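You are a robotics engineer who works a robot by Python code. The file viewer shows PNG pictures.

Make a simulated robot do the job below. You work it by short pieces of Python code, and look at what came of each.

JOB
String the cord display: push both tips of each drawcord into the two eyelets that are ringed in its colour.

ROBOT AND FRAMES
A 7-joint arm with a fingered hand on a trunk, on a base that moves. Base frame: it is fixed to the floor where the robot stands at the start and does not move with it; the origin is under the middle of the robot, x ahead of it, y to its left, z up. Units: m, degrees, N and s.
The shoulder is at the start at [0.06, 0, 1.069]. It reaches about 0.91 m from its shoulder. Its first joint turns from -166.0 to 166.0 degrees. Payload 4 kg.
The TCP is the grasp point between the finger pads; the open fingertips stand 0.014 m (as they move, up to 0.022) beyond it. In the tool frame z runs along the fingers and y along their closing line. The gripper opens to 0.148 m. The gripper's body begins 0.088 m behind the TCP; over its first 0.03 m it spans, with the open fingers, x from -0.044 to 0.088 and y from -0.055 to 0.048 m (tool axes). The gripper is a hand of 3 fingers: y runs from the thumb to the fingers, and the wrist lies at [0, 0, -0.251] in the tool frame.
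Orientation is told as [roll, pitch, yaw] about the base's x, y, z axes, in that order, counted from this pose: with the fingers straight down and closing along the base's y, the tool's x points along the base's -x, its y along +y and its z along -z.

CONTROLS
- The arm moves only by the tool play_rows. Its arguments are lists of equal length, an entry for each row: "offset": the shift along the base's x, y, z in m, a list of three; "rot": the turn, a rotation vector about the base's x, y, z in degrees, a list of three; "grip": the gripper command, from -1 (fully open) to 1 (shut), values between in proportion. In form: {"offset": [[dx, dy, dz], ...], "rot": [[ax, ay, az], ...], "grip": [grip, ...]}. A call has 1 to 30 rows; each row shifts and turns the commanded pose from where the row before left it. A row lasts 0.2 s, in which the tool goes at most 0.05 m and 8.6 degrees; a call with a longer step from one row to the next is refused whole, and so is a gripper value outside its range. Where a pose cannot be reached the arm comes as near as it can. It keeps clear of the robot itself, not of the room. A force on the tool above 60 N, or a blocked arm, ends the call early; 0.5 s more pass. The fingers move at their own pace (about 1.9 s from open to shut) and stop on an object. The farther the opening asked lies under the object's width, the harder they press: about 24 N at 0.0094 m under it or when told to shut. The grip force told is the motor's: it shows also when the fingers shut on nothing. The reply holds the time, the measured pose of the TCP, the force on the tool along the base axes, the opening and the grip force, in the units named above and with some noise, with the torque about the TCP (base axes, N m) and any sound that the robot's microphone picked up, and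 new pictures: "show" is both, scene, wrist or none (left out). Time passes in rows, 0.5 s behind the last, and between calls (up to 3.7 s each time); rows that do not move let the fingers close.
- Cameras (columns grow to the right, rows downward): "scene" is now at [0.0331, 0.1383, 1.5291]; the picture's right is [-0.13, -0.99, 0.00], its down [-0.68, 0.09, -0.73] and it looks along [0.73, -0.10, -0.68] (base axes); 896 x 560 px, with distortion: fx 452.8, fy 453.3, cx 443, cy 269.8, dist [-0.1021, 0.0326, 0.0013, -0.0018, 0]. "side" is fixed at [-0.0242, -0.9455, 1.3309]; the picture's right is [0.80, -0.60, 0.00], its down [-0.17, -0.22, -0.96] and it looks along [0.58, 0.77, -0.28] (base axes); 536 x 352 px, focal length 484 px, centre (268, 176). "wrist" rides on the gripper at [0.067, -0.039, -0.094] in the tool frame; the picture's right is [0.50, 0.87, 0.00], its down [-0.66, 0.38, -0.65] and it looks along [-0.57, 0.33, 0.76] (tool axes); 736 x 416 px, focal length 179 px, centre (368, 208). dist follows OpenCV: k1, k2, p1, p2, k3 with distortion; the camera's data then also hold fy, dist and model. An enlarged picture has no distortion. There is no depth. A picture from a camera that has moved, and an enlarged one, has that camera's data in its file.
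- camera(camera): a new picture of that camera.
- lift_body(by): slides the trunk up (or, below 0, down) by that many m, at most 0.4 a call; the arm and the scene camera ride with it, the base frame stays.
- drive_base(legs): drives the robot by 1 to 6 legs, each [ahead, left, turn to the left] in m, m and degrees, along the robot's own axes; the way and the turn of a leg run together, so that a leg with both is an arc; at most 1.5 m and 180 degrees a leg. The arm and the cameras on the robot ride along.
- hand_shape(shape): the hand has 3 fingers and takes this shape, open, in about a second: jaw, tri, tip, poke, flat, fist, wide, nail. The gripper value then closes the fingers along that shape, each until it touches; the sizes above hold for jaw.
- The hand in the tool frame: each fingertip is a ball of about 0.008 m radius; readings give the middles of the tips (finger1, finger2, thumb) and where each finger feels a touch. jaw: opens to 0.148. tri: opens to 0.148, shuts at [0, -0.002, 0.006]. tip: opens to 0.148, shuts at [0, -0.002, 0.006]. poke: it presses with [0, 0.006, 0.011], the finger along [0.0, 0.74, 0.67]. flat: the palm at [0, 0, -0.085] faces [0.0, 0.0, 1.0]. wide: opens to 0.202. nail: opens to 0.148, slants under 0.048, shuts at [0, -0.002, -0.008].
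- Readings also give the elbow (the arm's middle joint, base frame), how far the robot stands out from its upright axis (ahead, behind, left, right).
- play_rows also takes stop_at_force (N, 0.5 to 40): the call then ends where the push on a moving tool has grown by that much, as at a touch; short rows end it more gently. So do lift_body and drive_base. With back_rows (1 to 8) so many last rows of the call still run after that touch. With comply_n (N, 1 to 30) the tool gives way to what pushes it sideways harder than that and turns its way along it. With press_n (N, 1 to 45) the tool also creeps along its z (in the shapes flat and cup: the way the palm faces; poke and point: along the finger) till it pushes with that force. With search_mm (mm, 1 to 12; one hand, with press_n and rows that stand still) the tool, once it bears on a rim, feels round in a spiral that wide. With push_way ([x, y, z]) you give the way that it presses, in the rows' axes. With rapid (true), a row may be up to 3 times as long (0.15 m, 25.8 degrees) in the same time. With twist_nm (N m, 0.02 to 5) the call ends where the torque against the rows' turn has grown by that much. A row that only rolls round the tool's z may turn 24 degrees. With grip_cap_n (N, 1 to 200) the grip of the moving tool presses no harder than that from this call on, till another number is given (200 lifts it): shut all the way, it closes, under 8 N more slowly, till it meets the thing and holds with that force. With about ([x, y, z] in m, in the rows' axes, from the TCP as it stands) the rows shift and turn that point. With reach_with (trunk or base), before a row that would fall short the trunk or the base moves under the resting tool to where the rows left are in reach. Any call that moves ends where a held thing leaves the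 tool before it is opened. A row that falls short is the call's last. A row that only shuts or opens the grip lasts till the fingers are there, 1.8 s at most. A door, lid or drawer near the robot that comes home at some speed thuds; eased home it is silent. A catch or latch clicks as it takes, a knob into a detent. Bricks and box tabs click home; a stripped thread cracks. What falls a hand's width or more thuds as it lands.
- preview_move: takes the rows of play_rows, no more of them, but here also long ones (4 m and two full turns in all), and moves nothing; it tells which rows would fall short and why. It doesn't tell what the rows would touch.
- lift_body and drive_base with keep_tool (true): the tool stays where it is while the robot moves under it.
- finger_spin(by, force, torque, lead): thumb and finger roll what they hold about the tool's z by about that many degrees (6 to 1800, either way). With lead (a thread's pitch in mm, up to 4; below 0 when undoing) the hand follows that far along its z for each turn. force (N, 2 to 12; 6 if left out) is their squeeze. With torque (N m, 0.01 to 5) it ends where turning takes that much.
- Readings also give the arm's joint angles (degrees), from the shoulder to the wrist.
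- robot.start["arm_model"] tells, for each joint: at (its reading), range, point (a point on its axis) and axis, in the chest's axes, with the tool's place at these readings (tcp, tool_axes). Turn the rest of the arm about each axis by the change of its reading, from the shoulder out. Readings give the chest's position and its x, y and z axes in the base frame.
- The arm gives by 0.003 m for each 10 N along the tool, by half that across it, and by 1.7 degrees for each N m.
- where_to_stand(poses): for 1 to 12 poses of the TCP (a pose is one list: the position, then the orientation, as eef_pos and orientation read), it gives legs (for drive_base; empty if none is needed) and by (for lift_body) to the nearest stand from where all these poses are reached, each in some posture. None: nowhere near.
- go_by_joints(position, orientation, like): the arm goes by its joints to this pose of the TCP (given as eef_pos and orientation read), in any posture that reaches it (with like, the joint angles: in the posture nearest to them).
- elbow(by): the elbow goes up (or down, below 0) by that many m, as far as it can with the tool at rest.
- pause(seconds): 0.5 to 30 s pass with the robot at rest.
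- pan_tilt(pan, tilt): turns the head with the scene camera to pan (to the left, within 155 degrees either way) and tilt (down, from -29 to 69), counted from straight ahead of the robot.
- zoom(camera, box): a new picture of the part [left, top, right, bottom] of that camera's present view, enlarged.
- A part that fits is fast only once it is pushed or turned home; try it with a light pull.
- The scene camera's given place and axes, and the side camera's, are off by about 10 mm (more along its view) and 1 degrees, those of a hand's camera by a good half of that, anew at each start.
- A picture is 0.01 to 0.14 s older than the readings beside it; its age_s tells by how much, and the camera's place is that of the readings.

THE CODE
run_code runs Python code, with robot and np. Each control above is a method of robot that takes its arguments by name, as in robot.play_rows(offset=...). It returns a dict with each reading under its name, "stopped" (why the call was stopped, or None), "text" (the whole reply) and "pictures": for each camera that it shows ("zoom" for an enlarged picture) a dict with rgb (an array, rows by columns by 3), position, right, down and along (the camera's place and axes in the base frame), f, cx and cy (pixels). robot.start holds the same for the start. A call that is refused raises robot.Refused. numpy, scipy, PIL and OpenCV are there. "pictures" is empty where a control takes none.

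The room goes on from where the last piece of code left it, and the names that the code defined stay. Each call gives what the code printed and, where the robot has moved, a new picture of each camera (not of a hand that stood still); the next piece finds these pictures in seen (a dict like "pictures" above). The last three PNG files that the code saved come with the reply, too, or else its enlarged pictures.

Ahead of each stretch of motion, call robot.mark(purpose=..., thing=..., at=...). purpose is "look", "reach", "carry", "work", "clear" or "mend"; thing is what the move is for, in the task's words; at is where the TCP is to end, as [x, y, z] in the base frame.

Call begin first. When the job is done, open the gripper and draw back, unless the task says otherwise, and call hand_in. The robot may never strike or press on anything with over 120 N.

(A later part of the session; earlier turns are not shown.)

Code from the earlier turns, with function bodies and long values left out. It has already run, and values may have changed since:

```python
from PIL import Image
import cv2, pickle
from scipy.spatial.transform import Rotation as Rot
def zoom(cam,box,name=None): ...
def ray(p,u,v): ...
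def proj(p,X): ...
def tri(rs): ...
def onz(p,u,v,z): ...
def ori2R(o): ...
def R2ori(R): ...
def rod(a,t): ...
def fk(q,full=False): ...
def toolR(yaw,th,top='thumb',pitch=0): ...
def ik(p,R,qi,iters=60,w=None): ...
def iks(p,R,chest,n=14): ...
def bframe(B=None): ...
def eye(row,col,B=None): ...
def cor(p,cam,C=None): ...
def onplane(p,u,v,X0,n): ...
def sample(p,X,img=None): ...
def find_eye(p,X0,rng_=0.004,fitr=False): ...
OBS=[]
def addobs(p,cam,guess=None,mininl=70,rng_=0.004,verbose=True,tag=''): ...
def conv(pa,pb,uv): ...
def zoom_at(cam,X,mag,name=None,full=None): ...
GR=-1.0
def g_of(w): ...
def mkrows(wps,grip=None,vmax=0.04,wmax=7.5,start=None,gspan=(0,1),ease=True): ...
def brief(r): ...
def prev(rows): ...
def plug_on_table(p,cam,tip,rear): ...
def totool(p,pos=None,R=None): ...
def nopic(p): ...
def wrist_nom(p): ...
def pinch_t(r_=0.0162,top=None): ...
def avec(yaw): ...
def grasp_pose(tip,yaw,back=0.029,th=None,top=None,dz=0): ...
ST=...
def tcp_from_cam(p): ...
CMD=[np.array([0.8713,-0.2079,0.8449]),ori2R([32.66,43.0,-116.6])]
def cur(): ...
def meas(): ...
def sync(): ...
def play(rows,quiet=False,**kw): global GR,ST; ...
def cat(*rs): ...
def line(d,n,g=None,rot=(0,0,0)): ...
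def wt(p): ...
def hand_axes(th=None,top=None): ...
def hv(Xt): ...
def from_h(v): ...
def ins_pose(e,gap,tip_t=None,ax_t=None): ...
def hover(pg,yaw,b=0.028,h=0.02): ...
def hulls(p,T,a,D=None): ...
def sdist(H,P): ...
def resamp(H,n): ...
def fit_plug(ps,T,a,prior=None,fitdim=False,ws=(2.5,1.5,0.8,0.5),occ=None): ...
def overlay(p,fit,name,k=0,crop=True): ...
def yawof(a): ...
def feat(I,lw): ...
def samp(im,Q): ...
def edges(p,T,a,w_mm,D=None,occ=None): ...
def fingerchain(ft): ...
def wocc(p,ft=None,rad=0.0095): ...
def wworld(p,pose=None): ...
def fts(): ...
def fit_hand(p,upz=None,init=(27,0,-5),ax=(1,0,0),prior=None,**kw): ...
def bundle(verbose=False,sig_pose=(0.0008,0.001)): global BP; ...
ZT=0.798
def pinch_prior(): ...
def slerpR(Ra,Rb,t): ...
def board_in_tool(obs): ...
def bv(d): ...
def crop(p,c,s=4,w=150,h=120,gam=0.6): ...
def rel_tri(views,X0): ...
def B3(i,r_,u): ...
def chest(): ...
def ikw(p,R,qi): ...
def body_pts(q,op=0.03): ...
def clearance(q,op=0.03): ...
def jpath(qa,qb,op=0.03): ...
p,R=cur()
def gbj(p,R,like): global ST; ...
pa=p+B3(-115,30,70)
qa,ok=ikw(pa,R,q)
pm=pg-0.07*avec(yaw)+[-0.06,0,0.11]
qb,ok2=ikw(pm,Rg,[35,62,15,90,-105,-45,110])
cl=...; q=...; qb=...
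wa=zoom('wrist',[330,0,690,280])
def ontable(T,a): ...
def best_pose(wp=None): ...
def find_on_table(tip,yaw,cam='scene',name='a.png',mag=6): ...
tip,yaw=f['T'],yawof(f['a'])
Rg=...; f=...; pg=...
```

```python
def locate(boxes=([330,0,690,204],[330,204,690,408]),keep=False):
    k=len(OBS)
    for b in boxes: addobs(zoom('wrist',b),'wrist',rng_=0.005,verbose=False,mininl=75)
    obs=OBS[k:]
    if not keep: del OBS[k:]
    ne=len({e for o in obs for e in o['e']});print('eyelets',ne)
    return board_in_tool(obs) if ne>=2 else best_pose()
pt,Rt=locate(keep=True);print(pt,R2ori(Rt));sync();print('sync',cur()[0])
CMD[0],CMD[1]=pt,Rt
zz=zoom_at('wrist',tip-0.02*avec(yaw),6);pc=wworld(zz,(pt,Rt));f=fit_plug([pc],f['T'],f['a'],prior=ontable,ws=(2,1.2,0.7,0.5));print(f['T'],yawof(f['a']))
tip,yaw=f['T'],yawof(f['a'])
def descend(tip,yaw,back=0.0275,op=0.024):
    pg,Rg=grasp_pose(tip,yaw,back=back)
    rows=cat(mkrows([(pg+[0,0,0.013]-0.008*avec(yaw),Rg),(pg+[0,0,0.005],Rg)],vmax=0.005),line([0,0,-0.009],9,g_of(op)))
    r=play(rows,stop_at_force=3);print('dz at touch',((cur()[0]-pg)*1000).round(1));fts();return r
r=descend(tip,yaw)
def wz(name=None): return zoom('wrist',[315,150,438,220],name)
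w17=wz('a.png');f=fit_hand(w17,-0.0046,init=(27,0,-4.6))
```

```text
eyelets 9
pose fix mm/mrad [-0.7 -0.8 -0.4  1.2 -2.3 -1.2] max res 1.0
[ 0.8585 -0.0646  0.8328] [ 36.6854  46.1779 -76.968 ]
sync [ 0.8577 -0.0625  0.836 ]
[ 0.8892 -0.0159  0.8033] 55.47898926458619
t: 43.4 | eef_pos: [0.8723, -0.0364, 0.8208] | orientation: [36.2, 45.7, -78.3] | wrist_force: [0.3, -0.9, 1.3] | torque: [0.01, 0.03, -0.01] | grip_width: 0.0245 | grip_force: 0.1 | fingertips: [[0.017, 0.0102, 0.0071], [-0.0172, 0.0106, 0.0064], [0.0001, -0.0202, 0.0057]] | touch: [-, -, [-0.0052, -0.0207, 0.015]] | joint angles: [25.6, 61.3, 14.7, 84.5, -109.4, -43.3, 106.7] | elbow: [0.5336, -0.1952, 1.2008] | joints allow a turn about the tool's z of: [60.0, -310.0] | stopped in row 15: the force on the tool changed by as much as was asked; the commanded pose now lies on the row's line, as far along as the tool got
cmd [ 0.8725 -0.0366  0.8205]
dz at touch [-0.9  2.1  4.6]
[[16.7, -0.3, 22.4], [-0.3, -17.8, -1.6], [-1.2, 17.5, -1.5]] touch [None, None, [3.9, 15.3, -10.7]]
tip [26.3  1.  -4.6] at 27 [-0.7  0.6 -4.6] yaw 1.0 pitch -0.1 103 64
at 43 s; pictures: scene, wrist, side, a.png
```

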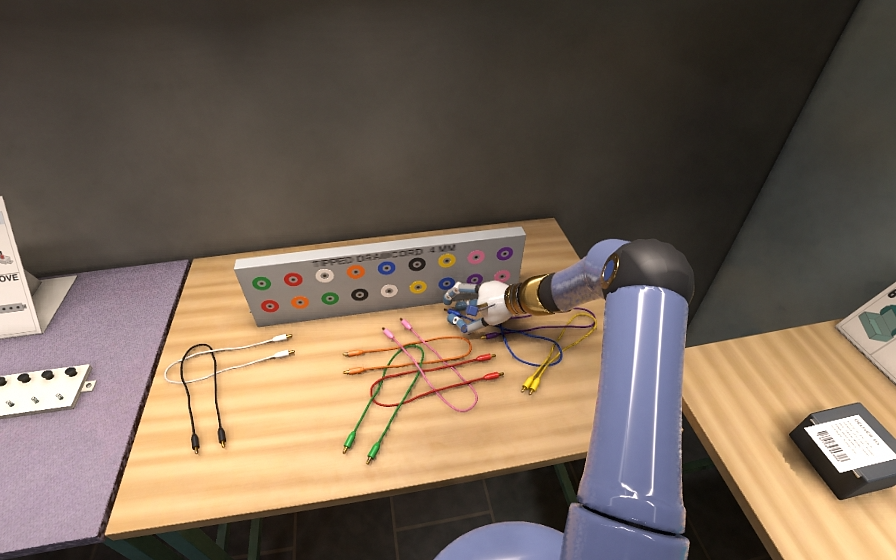

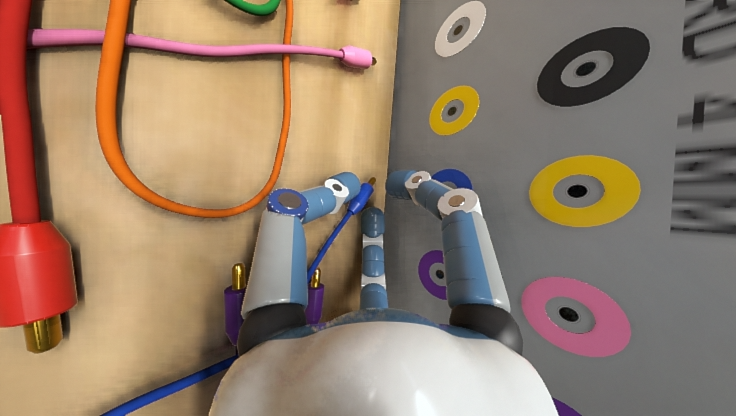

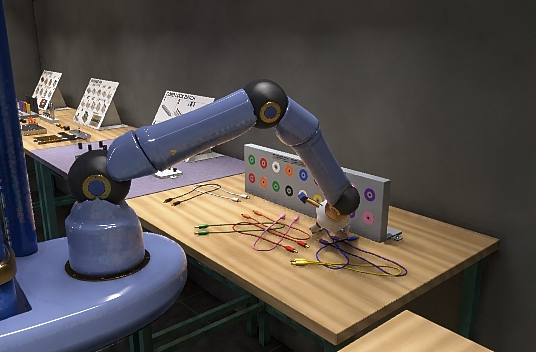

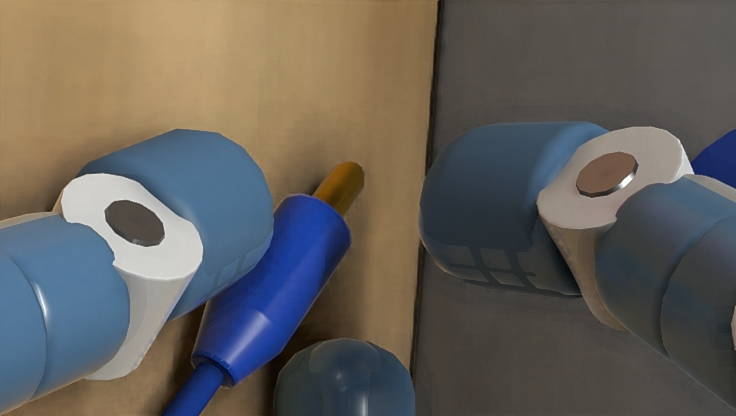

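```python
a=avec(yaw)
rows=cat(line(-0.001*a+[0,0,-0.0018],1,g_of(0.017)),line([0,0,-0.0012],1,g_of(0.017)),line([0,0,0],1,1.0),line([0,0,-0.0022],3,1.0))
r=play(rows,grip_cap_n=3);fts()
robot.mark(purpose='carry',thing='blue drawcord tip',at=(eye('L',6)-0.02*bframe()[0]).tolist())
r=play(line([0,0,0.009],2));fts()
ims=[wz()]
r=robot.pause(seconds=3);ST=r;brief(r);fts();ims.append(wz())
def track(a_,b_,c,h=28):
    A=cv2.cvtColor(a_['rgb'],cv2.COLOR_RGB2LAB)[...,2].astype(np.float32);B_=cv2.cvtColor(b_['rgb'],cv2.COLOR_RGB2LAB)[...,2].astype(np.float32)
    T=A[c[1]-h:c[1]+h,c[0]-h:c[0]+h];m=cv2.matchTemplate(B_[c[1]-h-25:c[1]+h+25,c[0]-h-25:c[0]+h+25],T,cv2.TM_CCOEFF_NORMED);j=np.unravel_index(m.argmax(),m.shape);return (j[1]-25,j[0]-25,round(float(m.max()),2))
print(track(ims[0],ims[1],(250,360)))
Image.fromarray(np.hstack([i['rgb'][100:416,130:480] for i in ims])).save('a.png')
```

```text
t: 45.3 | eef_pos: [0.8716, -0.0359, 0.8176] | orientation: [36.3, 45.7, -78.3] | wrist_force: [-1.2, 0.7, 5.3] | torque: [0.06, 0.07, 0.02] | grip_width: 0.0197 | grip_force: 3.3 | fingertips: [[0.0126, 0.0069, 0.0043], [-0.0131, 0.0074, 0.0046], [-0.0003, -0.014, 0.0035]] | touch: [-, [-0.0124, 0.0019, 0.0064], [-0.0052, -0.0142, 0.0122]] | joint angles: [25.7, 61.8, 14.7, 84.2, -109.3, -43.5, 106.4] | elbow: [0.5379, -0.1975, 1.198] | joints allow a turn about the tool's z of: [70.0, -310.0]
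[[11.3, 0.3, 19.5], [-0.7, -13.0, 1.0], [-1.4, 12.0, 2.0]] touch [None, [-0.4, -7.8, -1.7], [3.3, 9.7, -6.5]]
t: 46.3 | eef_pos: [0.872, -0.0386, 0.8252] | orientation: [36.2, 45.5, -78.3] | wrist_force: [-0.6, -0.2, 0.1] | torque: [-0.01, 0.02, 0.05] | grip_width: 0.0146 | grip_force: 3.5 | fingertips: [[0.0098, 0.0052, 0.0033], [-0.0126, 0.0064, 0.0047], [-0.0005, -0.0141, 0.0041]] | touch: [-, [-0.0103, 0.0007, 0.0062], [-0.0055, -0.0089, 0.0058]] | joint angles: [25.5, 60.6, 14.4, 84.7, -109.4, -43.7, 107.1] | elbow: [0.5322, -0.1925, 1.2031] | joints allow a turn about the tool's z of: [60.0, -310.0]
[[8.7, 0.4, 17.3], [-0.7, -11.8, 0.9], [-1.1, 12.0, 1.5]] touch [None, [0.1, -5.8, -0.6], [-0.6, 5.0, -0.9]]
t: 49.3 | eef_pos: [0.8718, -0.0385, 0.8251] | orientation: [36.3, 45.6, -78.3] | wrist_force: [-0.2, 0.2, 0.0] | mean force: [0.02, -0.06, -0.12] | torque: [0.0, 0.01, 0.02] | grip_width: 0.0118 | grip_force: 3.0 | fingertips: [[0.0084, 0.004, 0.0037], [-0.0108, 0.0076, 0.0056], [0.0002, -0.0137, 0.0051]] | touch: [-, [-0.0094, 0.0005, 0.0068], [-0.005, -0.009, 0.0067]] | joint angles: [25.5, 60.6, 14.4, 84.7, -109.4, -43.7, 107.1] | elbow: [0.5322, -0.1925, 1.2031]
[[8.0, 0.7, 15.6], [1.3, -12.0, 2.2], [0.2, 12.0, 1.6]] touch [None, [0.9, -5.1, -0.4], [0.3, 5.3, -1.1]]
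(np.int64(2), np.int64(-1), 0.99)
at 49 s; pictures: scene, wrist, side, a.png
```

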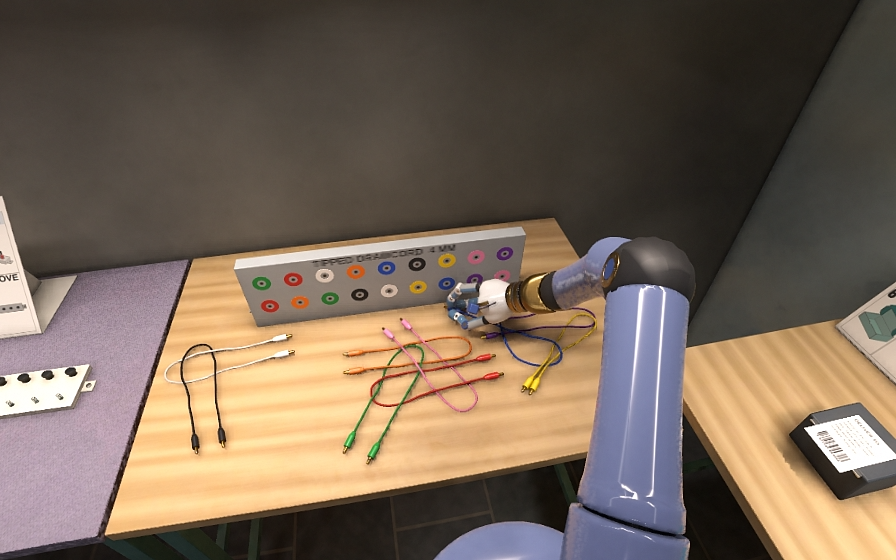

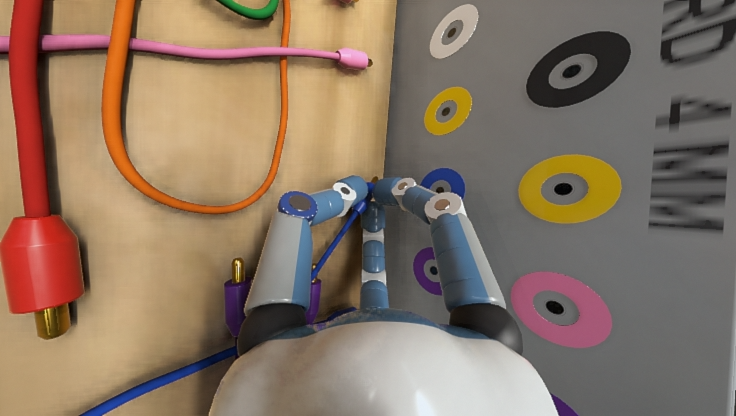

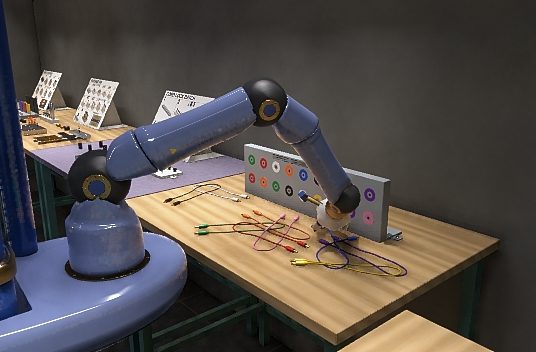

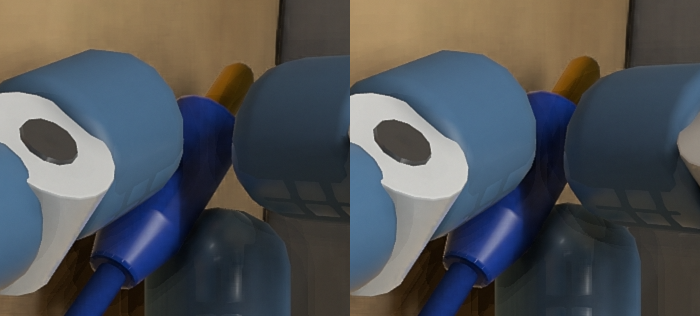

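```python
r=play(line([0,0,0],3,1.0),grip_cap_n=7);fts();ims=[ims[-1],wz()]
r=robot.pause(seconds=2.5);ST=r;brief(r);fts();ims.append(wz())
print(track(ims[0],ims[1],(250,360)),track(ims[1],ims[2],(250,360)))
Image.fromarray(np.hstack([i['rgb'][100:416,130:480] for i in ims])).save('a.png')
```

```text
t: 50.1 | eef_pos: [0.8718, -0.0385, 0.8251] | orientation: [36.3, 45.6, -78.3] | wrist_force: [-1.0, -0.2, -0.1] | mean force: [0.06, -0.06, -0.24] | torque: [0.0, -0.01, -0.04] | grip_width: 0.0118 | grip_force: 3.1 | fingertips: [[0.0084, 0.004, 0.0037], [-0.0108, 0.0076, 0.0056], [0.0002, -0.0137, 0.0051]] | touch: [-, [-0.0098, 0.0011, 0.0069], [-0.0049, -0.0092, 0.0067]] | joint angles: [25.5, 60.6, 14.4, 84.7, -109.4, -43.7, 107.1] | elbow: [0.5322, -0.1925, 1.2031] | joints allow a turn about the tool's z of: [60.0, -310.0]
[[8.0, 0.7, 15.6], [1.3, -12.0, 2.2], [0.2, 12.0, 1.6]] touch [None, [1.0, -5.9, -0.5], [0.3, 5.5, -1.1]]
t: 52.6 | eef_pos: [0.8718, -0.0385, 0.8251] | orientation: [36.3, 45.6, -78.3] | wrist_force: [-0.2, -0.4, -0.4] | mean force: [-0.02, 0.04, -0.12] | torque: [0.03, 0.0, 0.01] | grip_width: 0.0118 | grip_force: 2.8 | fingertips: [[0.0084, 0.004, 0.0037], [-0.0108, 0.0076, 0.0056], [0.0002, -0.0137, 0.0051]] | touch: [-, [-0.0108, 0.0008, 0.0069], [-0.0044, -0.0089, 0.0063]] | joint angles: [25.5, 60.6, 14.4, 84.7, -109.5, -43.7, 107.1] | elbow: [0.5322, -0.1925, 1.2031]
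[[8.0, 0.7, 15.6], [1.3, -12.0, 2.2], [0.2, 12.0, 1.6]] touch [None, [0.4, -6.1, -1.3], [0.3, 5.5, -0.4]]
(np.int64(0), np.int64(0), 1.0) (np.int64(0), np.int64(-1), 1.0)
at 53 s; pictures: scene, wrist, side, a.png
```

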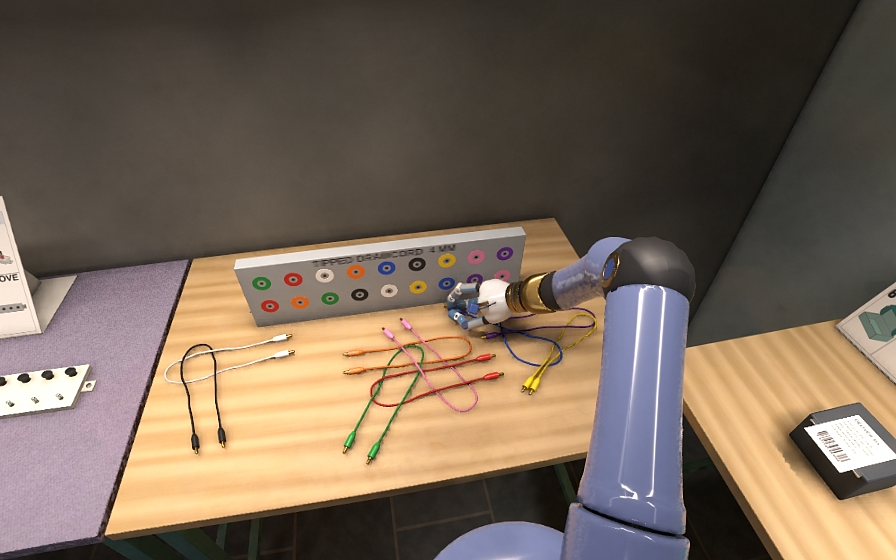

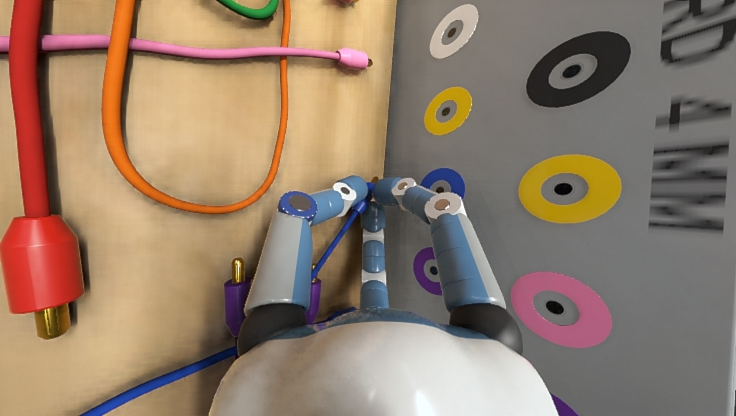

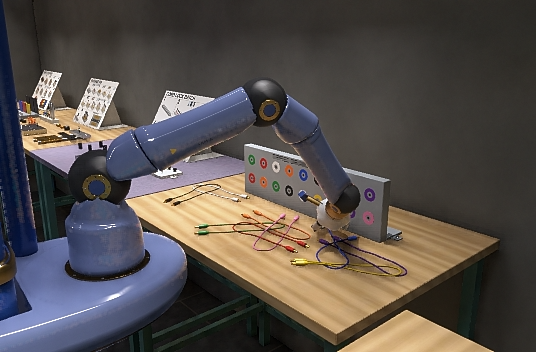

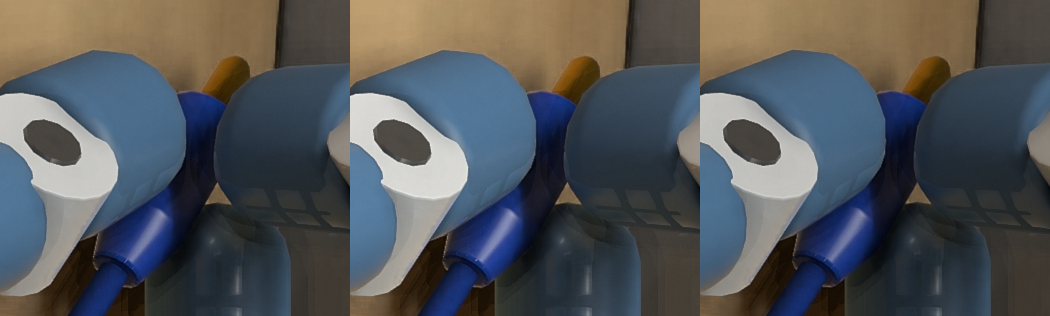

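```python
r=play(cat(line([0,0,0],1,g_of(0.004)),line([0,0,0],3,1.0)),grip_cap_n=8);fts();ims=[ims[-1],wz()]
print(track(ims[0],ims[1],(250,360)))
Image.fromarray(np.hstack([i['rgb'][100:416,130:480] for i in ims])).save('a.png')
```

```text
t: 53.6 | eef_pos: [0.8718, -0.0385, 0.8251] | orientation: [36.3, 45.6, -78.3] | wrist_force: [0.1, 0.1, 0.3] | mean force: [-0.05, 0.19, -0.18] | torque: [0.0, 0.03, -0.02] | grip_width: 0.0117 | grip_force: 3.7 | fingertips: [[0.0084, 0.004, 0.0037], [-0.0108, 0.0076, 0.0056], [0.0002, -0.0137, 0.0051]] | touch: [-, [-0.0099, 0.0015, 0.0073], [-0.0038, -0.0088, 0.0065]] | joint angles: [25.5, 60.6, 14.4, 84.7, -109.4, -43.7, 107.1] | elbow: [0.5322, -0.1925, 1.2031] | joints allow a turn about the tool's z of: [60.0, -310.0]
[[8.0, 0.7, 15.6], [1.3, -12.0, 2.2], [0.2, 12.0, 1.6]] touch [None, [1.4, -6.2, -0.6], [0.8, 5.7, -0.1]]
(np.int64(-2), np.int64(-1), 1.0)
at 54 s; pictures: scene, wrist, side, a.png
```

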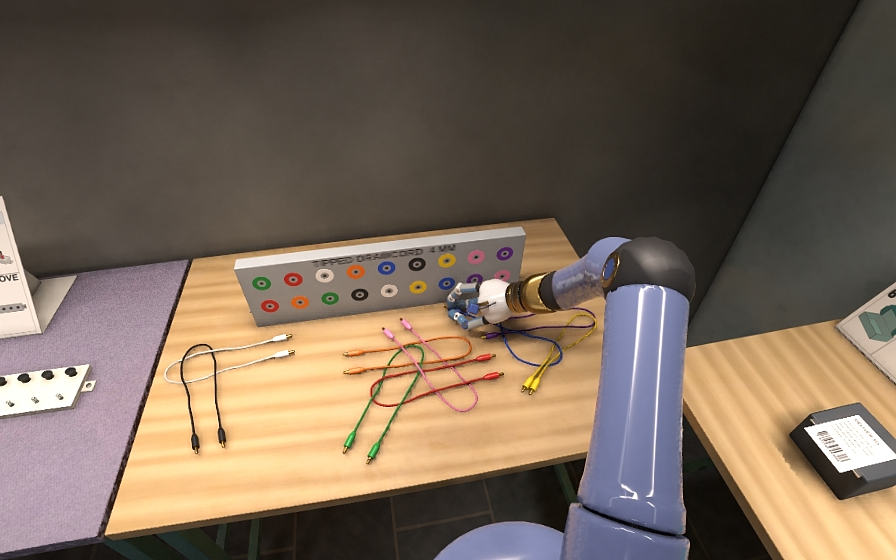

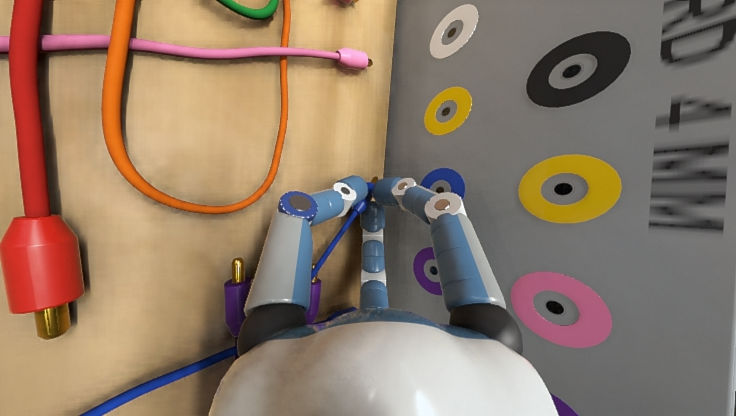

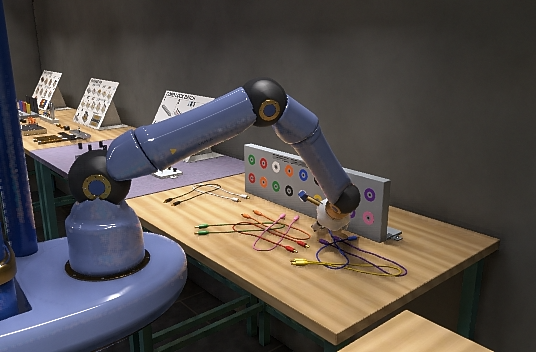

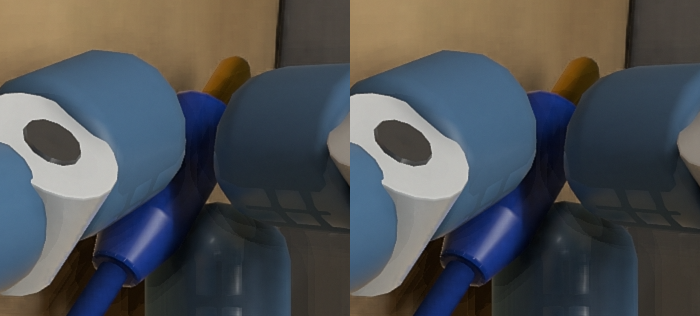

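```python
f=fit_hand(ims[-1],init=(28,0,-2),prior=pinch_prior(),rad=0.008);i1=overlay(f['q'],f,None)
TIP_T,AX_T=f['T'],f['a']
pt,Rt=locate();CMD[0],CMD[1]=pt,Rt
E=('L',6);pi_,Ri=ins_pose(E,0.011);p,R=cur();n=bframe()[0]
rows=mkrows([(p+B3(-8,0,22),slerpR(R,Ri,0.2)),(pi_+B3(-8,0,-4),slerpR(R,Ri,0.8)),(pi_,Ri)],vmax=0.02,wmax=6.5)
r=play(rows);fts()
pt,Rt=locate(keep=True);print('cmd-true',bv(cur()[0]-pt))
w18=zoom('wrist',[320,145,443,215]);d18=zoom_at('side',eye(*E),6);s18=zoom_at('scene',eye(*E),6,'b.png')
f=fit_hand(w18,init=hv(TIP_T),prior=pinch_prior(),rad=0.008);i2=overlay(f['q'],f,None)
print('hole - tip (in,right,up)',bv(eye(*E)-(pt+Rt@f['T'])),'axis',bv(Rt@f['a'])/1000)
def cropat(p,c,s=8,w=75,h=60,gam=0.6):
    l=int(np.clip(c[0]-w/2,0,p['rgb'].shape[1]-w));t=int(np.clip(c[1]-h/2,0,p['rgb'].shape[0]-h));return crop(p,c,s,w,h,gam),(l,t,s)
i3,o3=cropat(d18,proj(cor(d18,'side'),eye(*E))[0]-[8,-4]);i4,o4=cropat(w18,(360,190),4,150,120);print(o3,o4)
Image.fromarray(np.vstack([np.hstack([i1,i2]),np.hstack([i3,i4])])).save('a.png')
```

```text
tip [27.5  0.4 -3.2] at 27 [ 0.5 -0.1 -1.9] yaw 1.1 pitch -2.7 60 45 
eyelets 7
pose fix mm/mrad [ 0.6 -1.9 -1.   0.4 -1.3 -0.4] max res 1.1
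t: 56.1 | eef_pos: [0.8749, -0.0227, 0.8664] | orientation: [39.2, 47.7, -130.0] | wrist_force: [0.0, -0.4, 0.0] | torque: [0.0, 0.04, 0.02] | grip_width: 0.0112 | grip_force: 3.8 | fingertips: [[0.0047, 0.0026, 0.002], [-0.01, 0.0072, 0.0049], [0.0002, -0.0137, 0.0051]] | touch: [-, [-0.0091, 0.0008, 0.0057], [-0.0041, -0.0074, 0.0061]] | joint angles: [0.8, 44.3, 6.7, 114.1, 7.4, -37.2, 51.4] | elbow: [0.5075, -0.0679, 1.2858] | joints allow a turn about the tool's z of: [230.0, -360.0]
[[4.4, 0.1, 13.3], [1.0, -11.2, 3.0], [0.2, 12.0, 1.6]] touch [None, [0.3, -5.2, 0.6], [0.7, 4.4, 0.5]]
eyelets 6
pose fix mm/mrad [ 0.7  0.6 -0.7 -2.1  0.6 -1.1] max res 1.2
cmd-true [-0.5  5.   1.2]
tip [28.2  1.5 -1. ] at 27 [ 1.2  0.1 -1.2] yaw 2.8 pitch 0.4 57 52 
hole - tip (in,right,up) [ 9.9  6.1 -0.9] axis [ 0.9983 -0.0287  0.0504]
(222, 150, 8) (285, 130, 4)
at 56 s; pictures: scene, wrist, side, b.png, a.png
```

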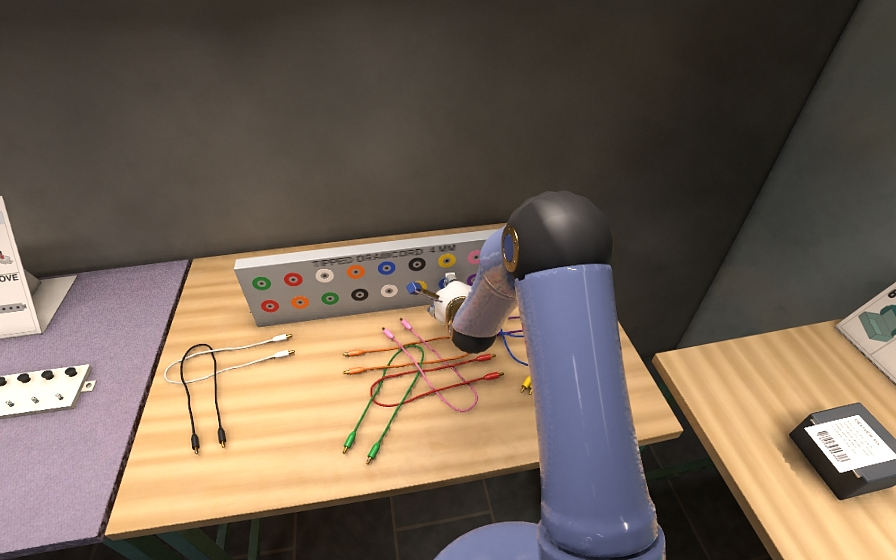

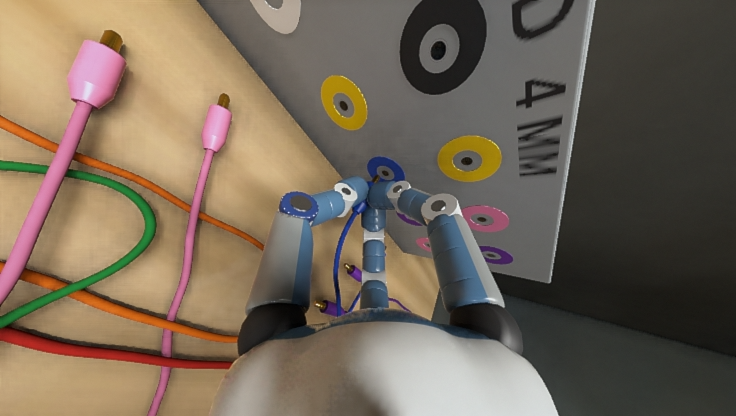

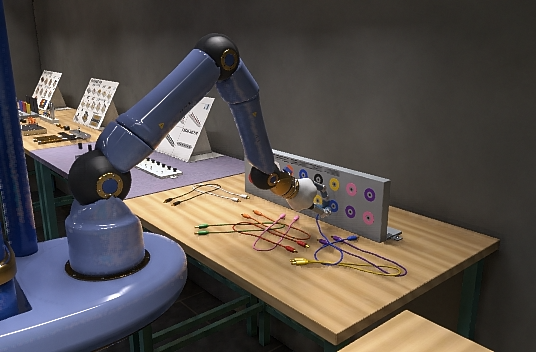

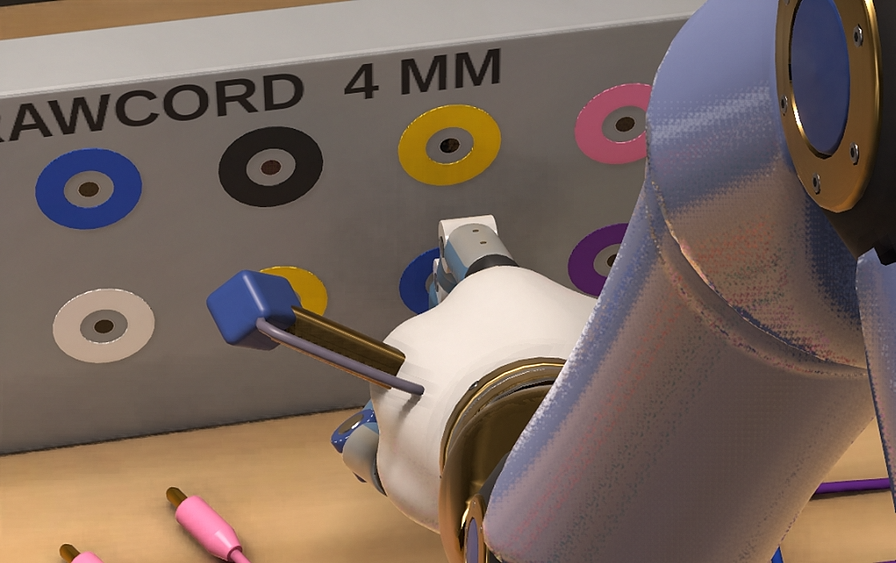

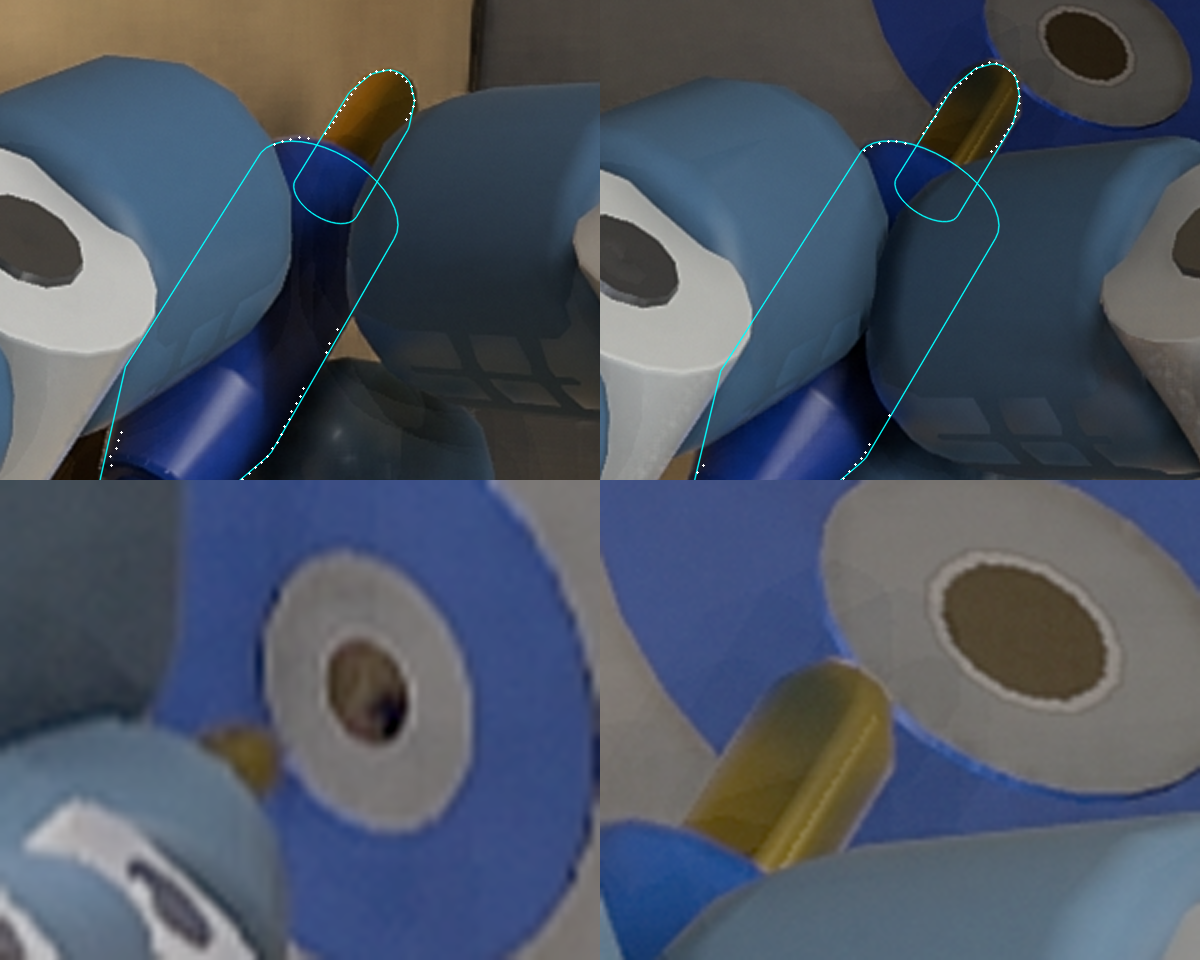

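```python
print(rel_tri([(wworld(w18,(pt,Rt)),(391.5,168),(350.5,182)),(cor(d18,'side'),(267.9,176.5),(255.1,184.4))],eye(*E)))
print(proj(wworld(w18,(pt,Rt)),np.array([eye(*E),pt+Rt@f['T']])),proj(cor(d18,'side'),np.array([eye(*E),pt+Rt@f['T']])))
d_=find_eye(cor(d18,'side'),eye(*E));print(d_)
for e in [('L',7),('U',7),('U',6)]: print(find_eye(cor(d18,'side'),eye(*e))['off'])
print(cur()[0],meas()[0],tcp_from_cam(w18)[0],pt)
c,Rc=chest();print(c+Rc@fk(np.array(ST['joint angles']))[0])
r=robot.preview_move(offset=[[0,0,0]],rot=[[0,0,0]],grip=[GR]);ft=np.array(r['fingertips at the last pose, as now bent (base frame)']);print(ft.mean(0)-cur()[1]@np.array(ST['fingertips']).mean(0))
```

```text
(array([5.6, 2.8, 3.3]), array([0.13, 0.13]))
[[391.2358 168.045 ]
 [348.513  183.3452]] [[267.785  176.8897]
 [244.0758 176.461 ]]
{'X': array([ 0.9139, -0.0241,  0.8557]), 'uv': array([267.9812, 176.6971]), 'inl': np.int64(120), 'rad': array([0.018 , 0.0083]), 'off': array([0.0001, 0.0001])}
[0.0001 0.0002]
[-0.0001  0.0002]
[0.     0.0002]
[ 0.8746 -0.0262  0.8674] [ 0.8749 -0.0227  0.8664] [ 0.8741 -0.0217  0.8669] [ 0.8748 -0.0211  0.8662]
[ 0.8747 -0.0236  0.8685]
[ 0.8747 -0.023   0.8669]
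at 56 s; pictures: scene, wrist, side
```

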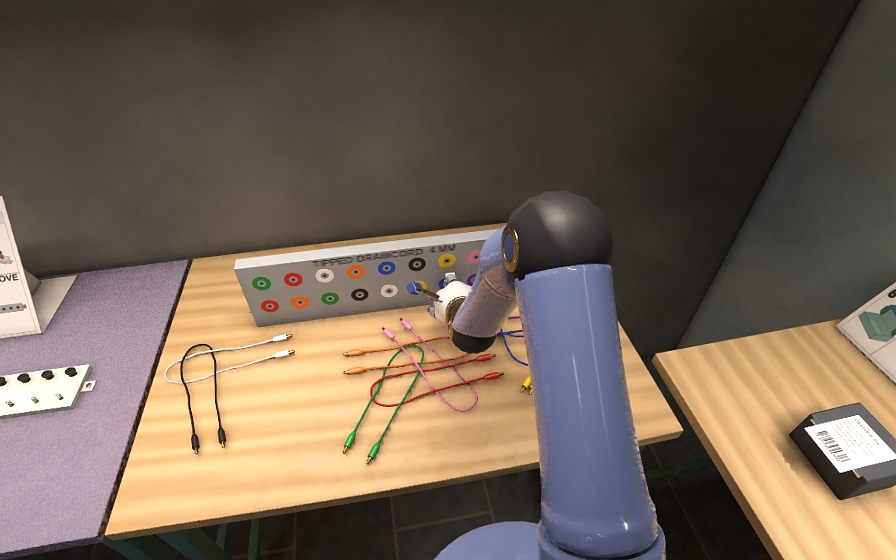

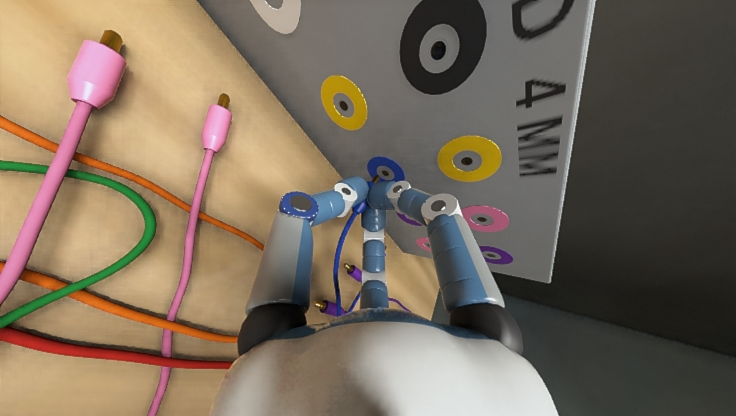

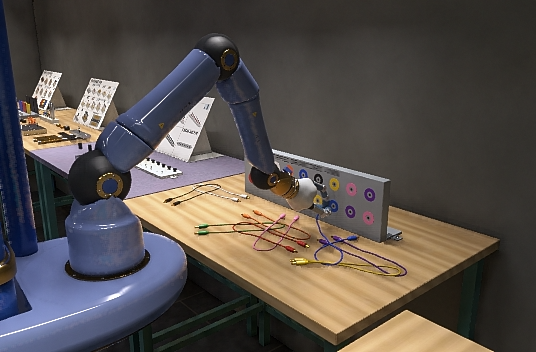

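```python
sync()
robot.mark(purpose='work',thing='blue drawcord tip into the lower blue eyelet',at=(cur()[0]+B3(17,2.8,3.3)).tolist())
r=play(line(B3(2.6,2.8,3.3),2));fts()
def look2(name='a.png'):
    global pt,Rt,wv,dv
    pt,Rt=locate();wv=zoom('wrist',[320,145,443,215]);dv=zoom_at('side',eye(*E),6)
    hw=proj(wworld(wv,(pt,Rt)),eye(*E))[0];hs=proj(cor(dv,'side'),eye(*E))[0]
    i3,o3=cropat(dv,hs-[6,-2],12,50,40);i4,o4=cropat(wv,hw-[20,-12],4,150,120)
    for im,o,h in((i3,o3,hs),(i4,o4,hw)):
        c=((h-o[:2])*o[2]);cv2.drawMarker(im,(int(c[0]),int(c[1])),(255,0,0),cv2.MARKER_CROSS,14,1)
    Image.fromarray(np.hstack([i3,i4])).save(name);global LK;LK=(o3,o4,hs,hw);print('true',pt,'cmd-true',bv(cur()[0]-pt))
def off2(ps,pw):
    o3,o4,hs,hw=LK;ps=np.array(ps)/o3[2]+o3[:2];pw=(np.array(pw)-[600,0])/o4[2]+o4[:2]
    r=rel_tri([(wworld(wv,(pt,Rt)),hw,pw),(cor(dv,'side'),hs,ps)],eye(*E));print('hole - tip',r,'tip in hand',hv(Rt.T@(eye(*E)-B3(*r[0])-pt)));return r[0]
p_prev=pt;look2();print('moved',bv(pt-p_prev))
```

```text
t: 56.9 | eef_pos: [0.8778, -0.0264, 0.8688] | orientation: [39.3, 47.7, -130.0] | wrist_force: [0.6, -0.8, -0.8] | torque: [0.02, 0.03, 0.04] | grip_width: 0.0107 | grip_force: 3.4 | fingertips: [[0.007, 0.0041, 0.003], [-0.0106, 0.007, 0.0048], [0.0004, -0.0126, 0.0067]] | touch: [-, [-0.0091, 0.0015, 0.0065], [-0.004, -0.0096, 0.0069]] | joint angles: [1.1, 44.4, 6.6, 113.4, 7.1, -36.5, 51.4] | elbow: [0.5075, -0.0691, 1.2857] | joints allow a turn about the tool's z of: [230.0, -360.0]
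[[6.7, -0.1, 15.0], [0.5, -11.4, 2.6], [1.9, 11.1, 1.3]] touch [None, [1.1, -5.8, 0.4], [0.8, 6.3, -0.8]]
eyelets 6
pose fix mm/mrad [ 1.   1.  -0.3  0.3 -0.1 -0.1] max res 0.8
true [ 0.8785 -0.0237  0.8687] cmd-true [-1.1  1.9  1.5]
moved [3.5 2.8 2.5]
at 57 s; pictures: scene, wrist, side, a.png
```

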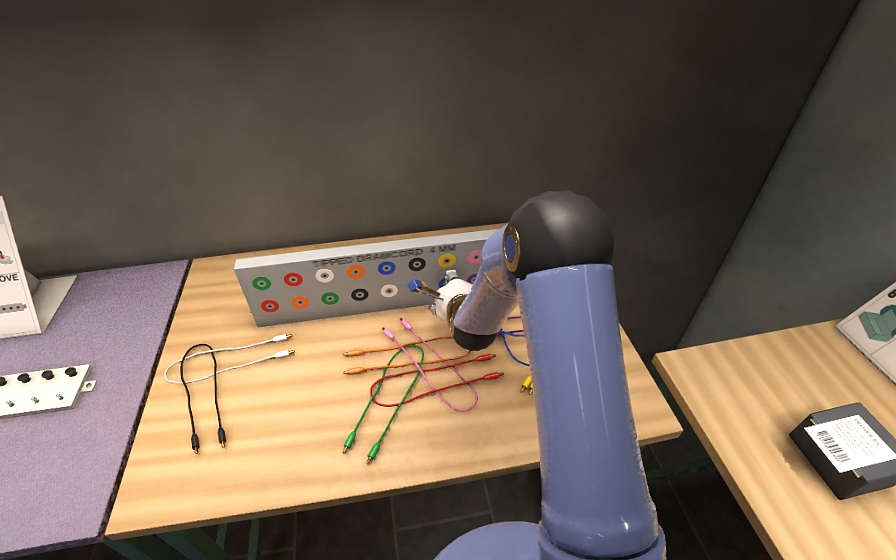

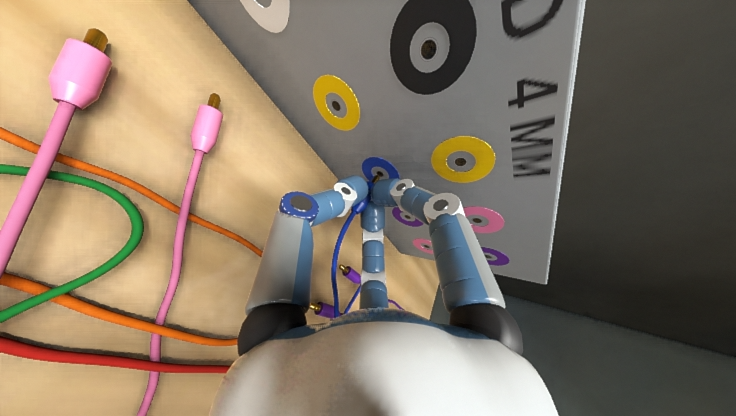

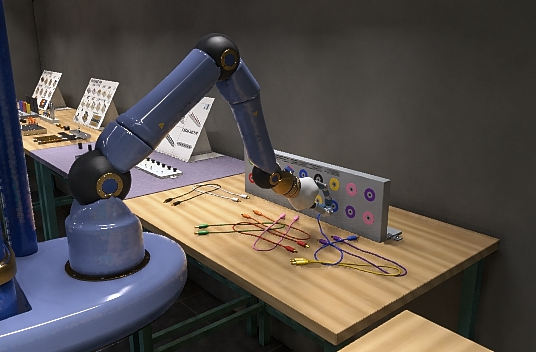

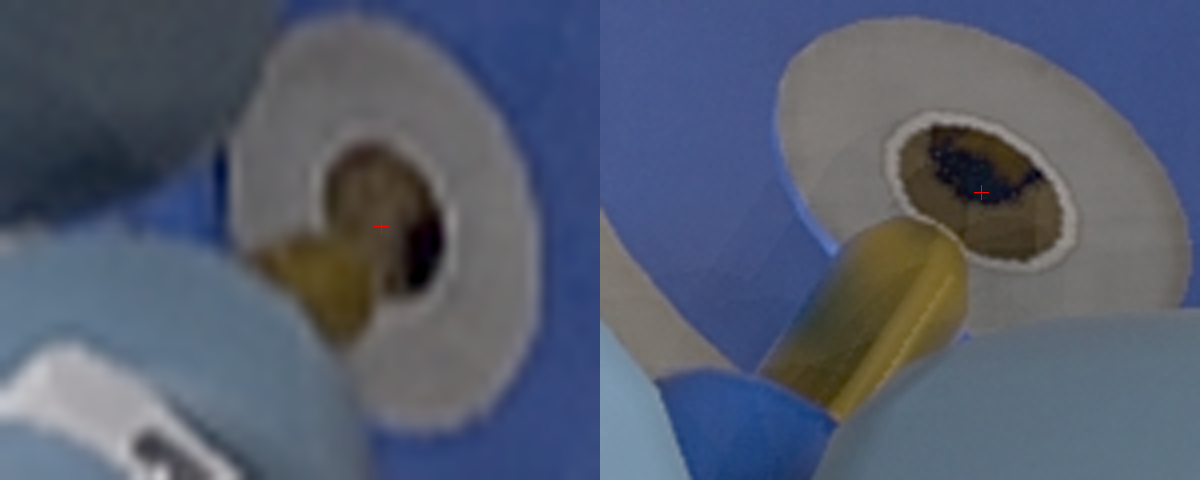

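```python
d=off2((354-3,277+6),(935,243))
r=play(cat(line(B3(0.3,d[1],d[2]),2),line(B3(d[0]+3.5,0,0),6)),stop_at_force=2);fts()
p_prev=pt;look2();print('moved',bv(pt-p_prev))
```

```text
hole - tip (array([ 2. , -0.5,  1.6]), array([0.17, 0.17])) tip in hand [32.4 -2.1 -6.2]
t: 59.3 | eef_pos: [0.8827, -0.0247, 0.872] | orientation: [39.2, 47.7, -130.0] | wrist_force: [-0.7, 0.1, -1.2] | torque: [0.01, 0.0, 0.02] | grip_width: 0.0 | grip_force: 3.0 | fingertips: [[0.0067, 0.0041, 0.0062], [-0.0071, 0.0035, 0.0066], [-0.0002, -0.0078, 0.0061]] | joint angles: [1.0, 44.4, 6.6, 112.4, 7.3, -35.5, 51.2] | elbow: [0.5111, -0.0691, 1.283] | joints allow a turn about the tool's z of: [230.0, -360.0] | stopped in row 8: the held thing left the tool; the commanded pose is now the measured one
cmd [ 0.8834 -0.0252  0.8718]
[[9.3, -0.2, 13.0], [2.7, -6.6, 2.6], [2.5, 6.7, 3.2]] touch []
eyelets 5
pose fix mm/mrad [ 1.1  1.5 -1.  -0.  -0.3 -1.1] max res 1.1
true [ 0.8835 -0.0232  0.871 ] cmd-true [-0.2  2.   0.8]
moved [ 5.1 -0.2  2.3]
at 60 s; pictures: scene, wrist, side, a.png
```

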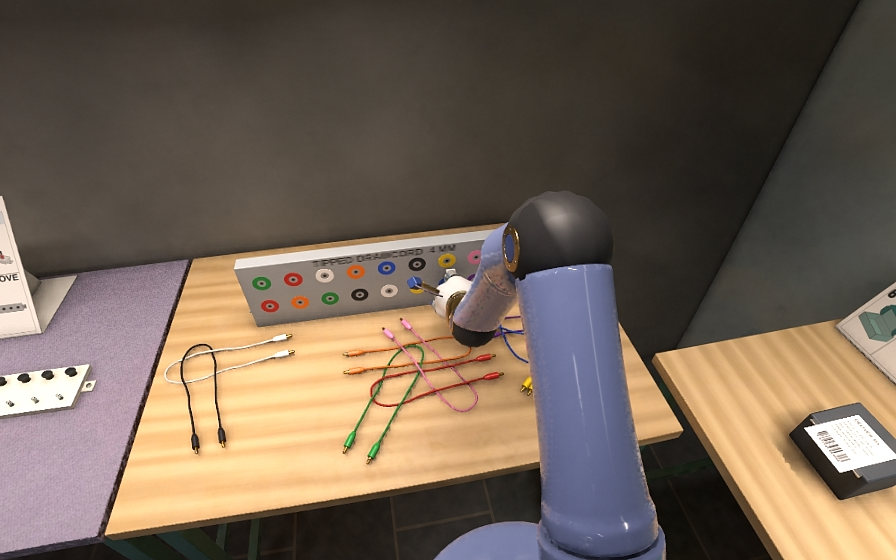

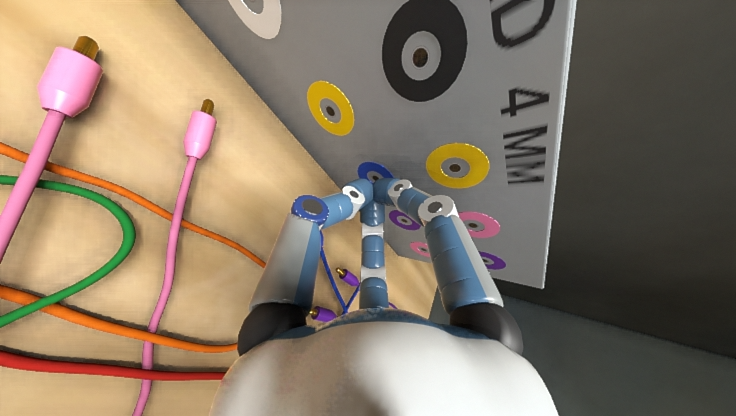

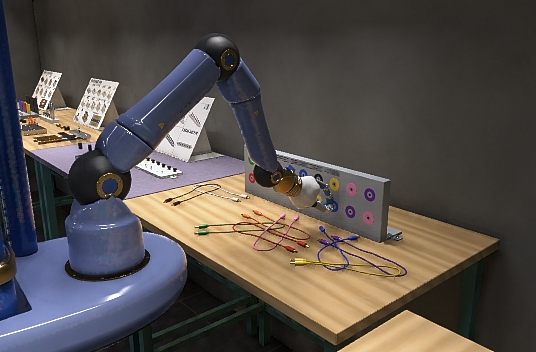

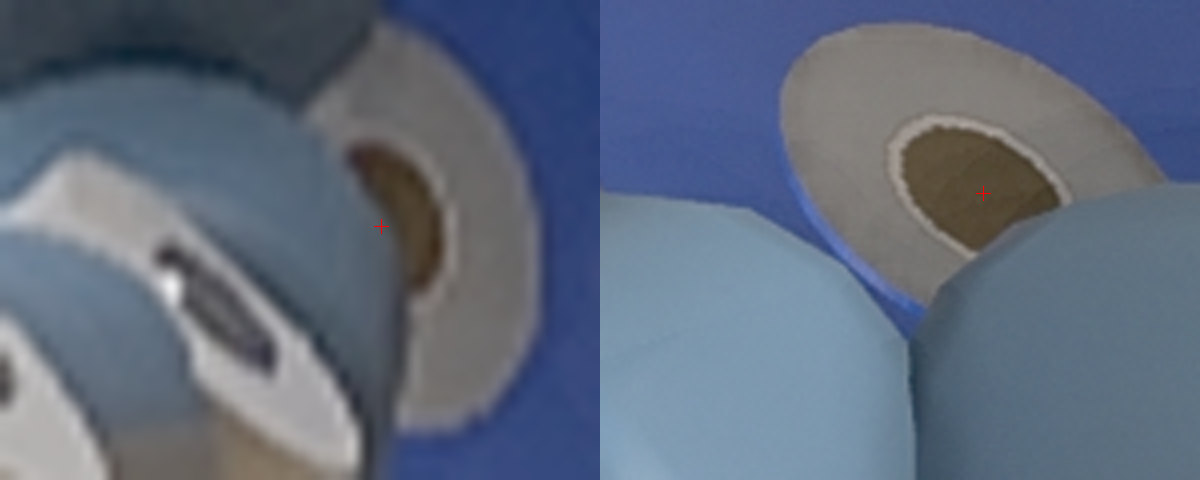

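```python
ft=np.array([[0.007,0.004,0.006],[-0.007,0.004,0.006],[0,-0.008,0.006]])
def draw_balls(p,cam,pose,ft,s=4,c=None,w=150,h=120):
    q=cor(p,cam) if cam!='wrist' else wworld(p,pose);X=pose[0]+ft@pose[1].T;uv=proj(q,X)
    im,o=cropat(p,uv.mean(0) if c is None else c,s,w,h)
    for x,u in zip(X,uv):
        r_=0.008*q['f']/((x-q['position'])@q['along'])*s;cc=(u-o[:2])*s
        cv2.circle(im,(int(cc[0]),int(cc[1])),int(r_),(255,255,0),1,cv2.LINE_AA);cv2.drawMarker(im,(int(cc[0]),int(cc[1])),(255,255,0),cv2.MARKER_CROSS,8,1)
    return im
i1=draw_balls(dv,'side',(pt,Rt),ft);i2=draw_balls(wv,'wrist',(pt,Rt),ft,2,None,300,240)
Image.fromarray(np.hstack([i1,i2])).save('a.png')
d19=zoom_at('side',[0.80,-0.1,0.8],3.5,'b.png')
print(pt,meas()[0],tcp_from_cam(wv)[0],cur()[0])
```

```text
[ 0.8835 -0.0232  0.871 ] [ 0.8827 -0.0247  0.872 ] [ 0.8825 -0.0247  0.872 ] [ 0.8834 -0.0252  0.8718]
at 60 s; pictures: a.png, b.png
```

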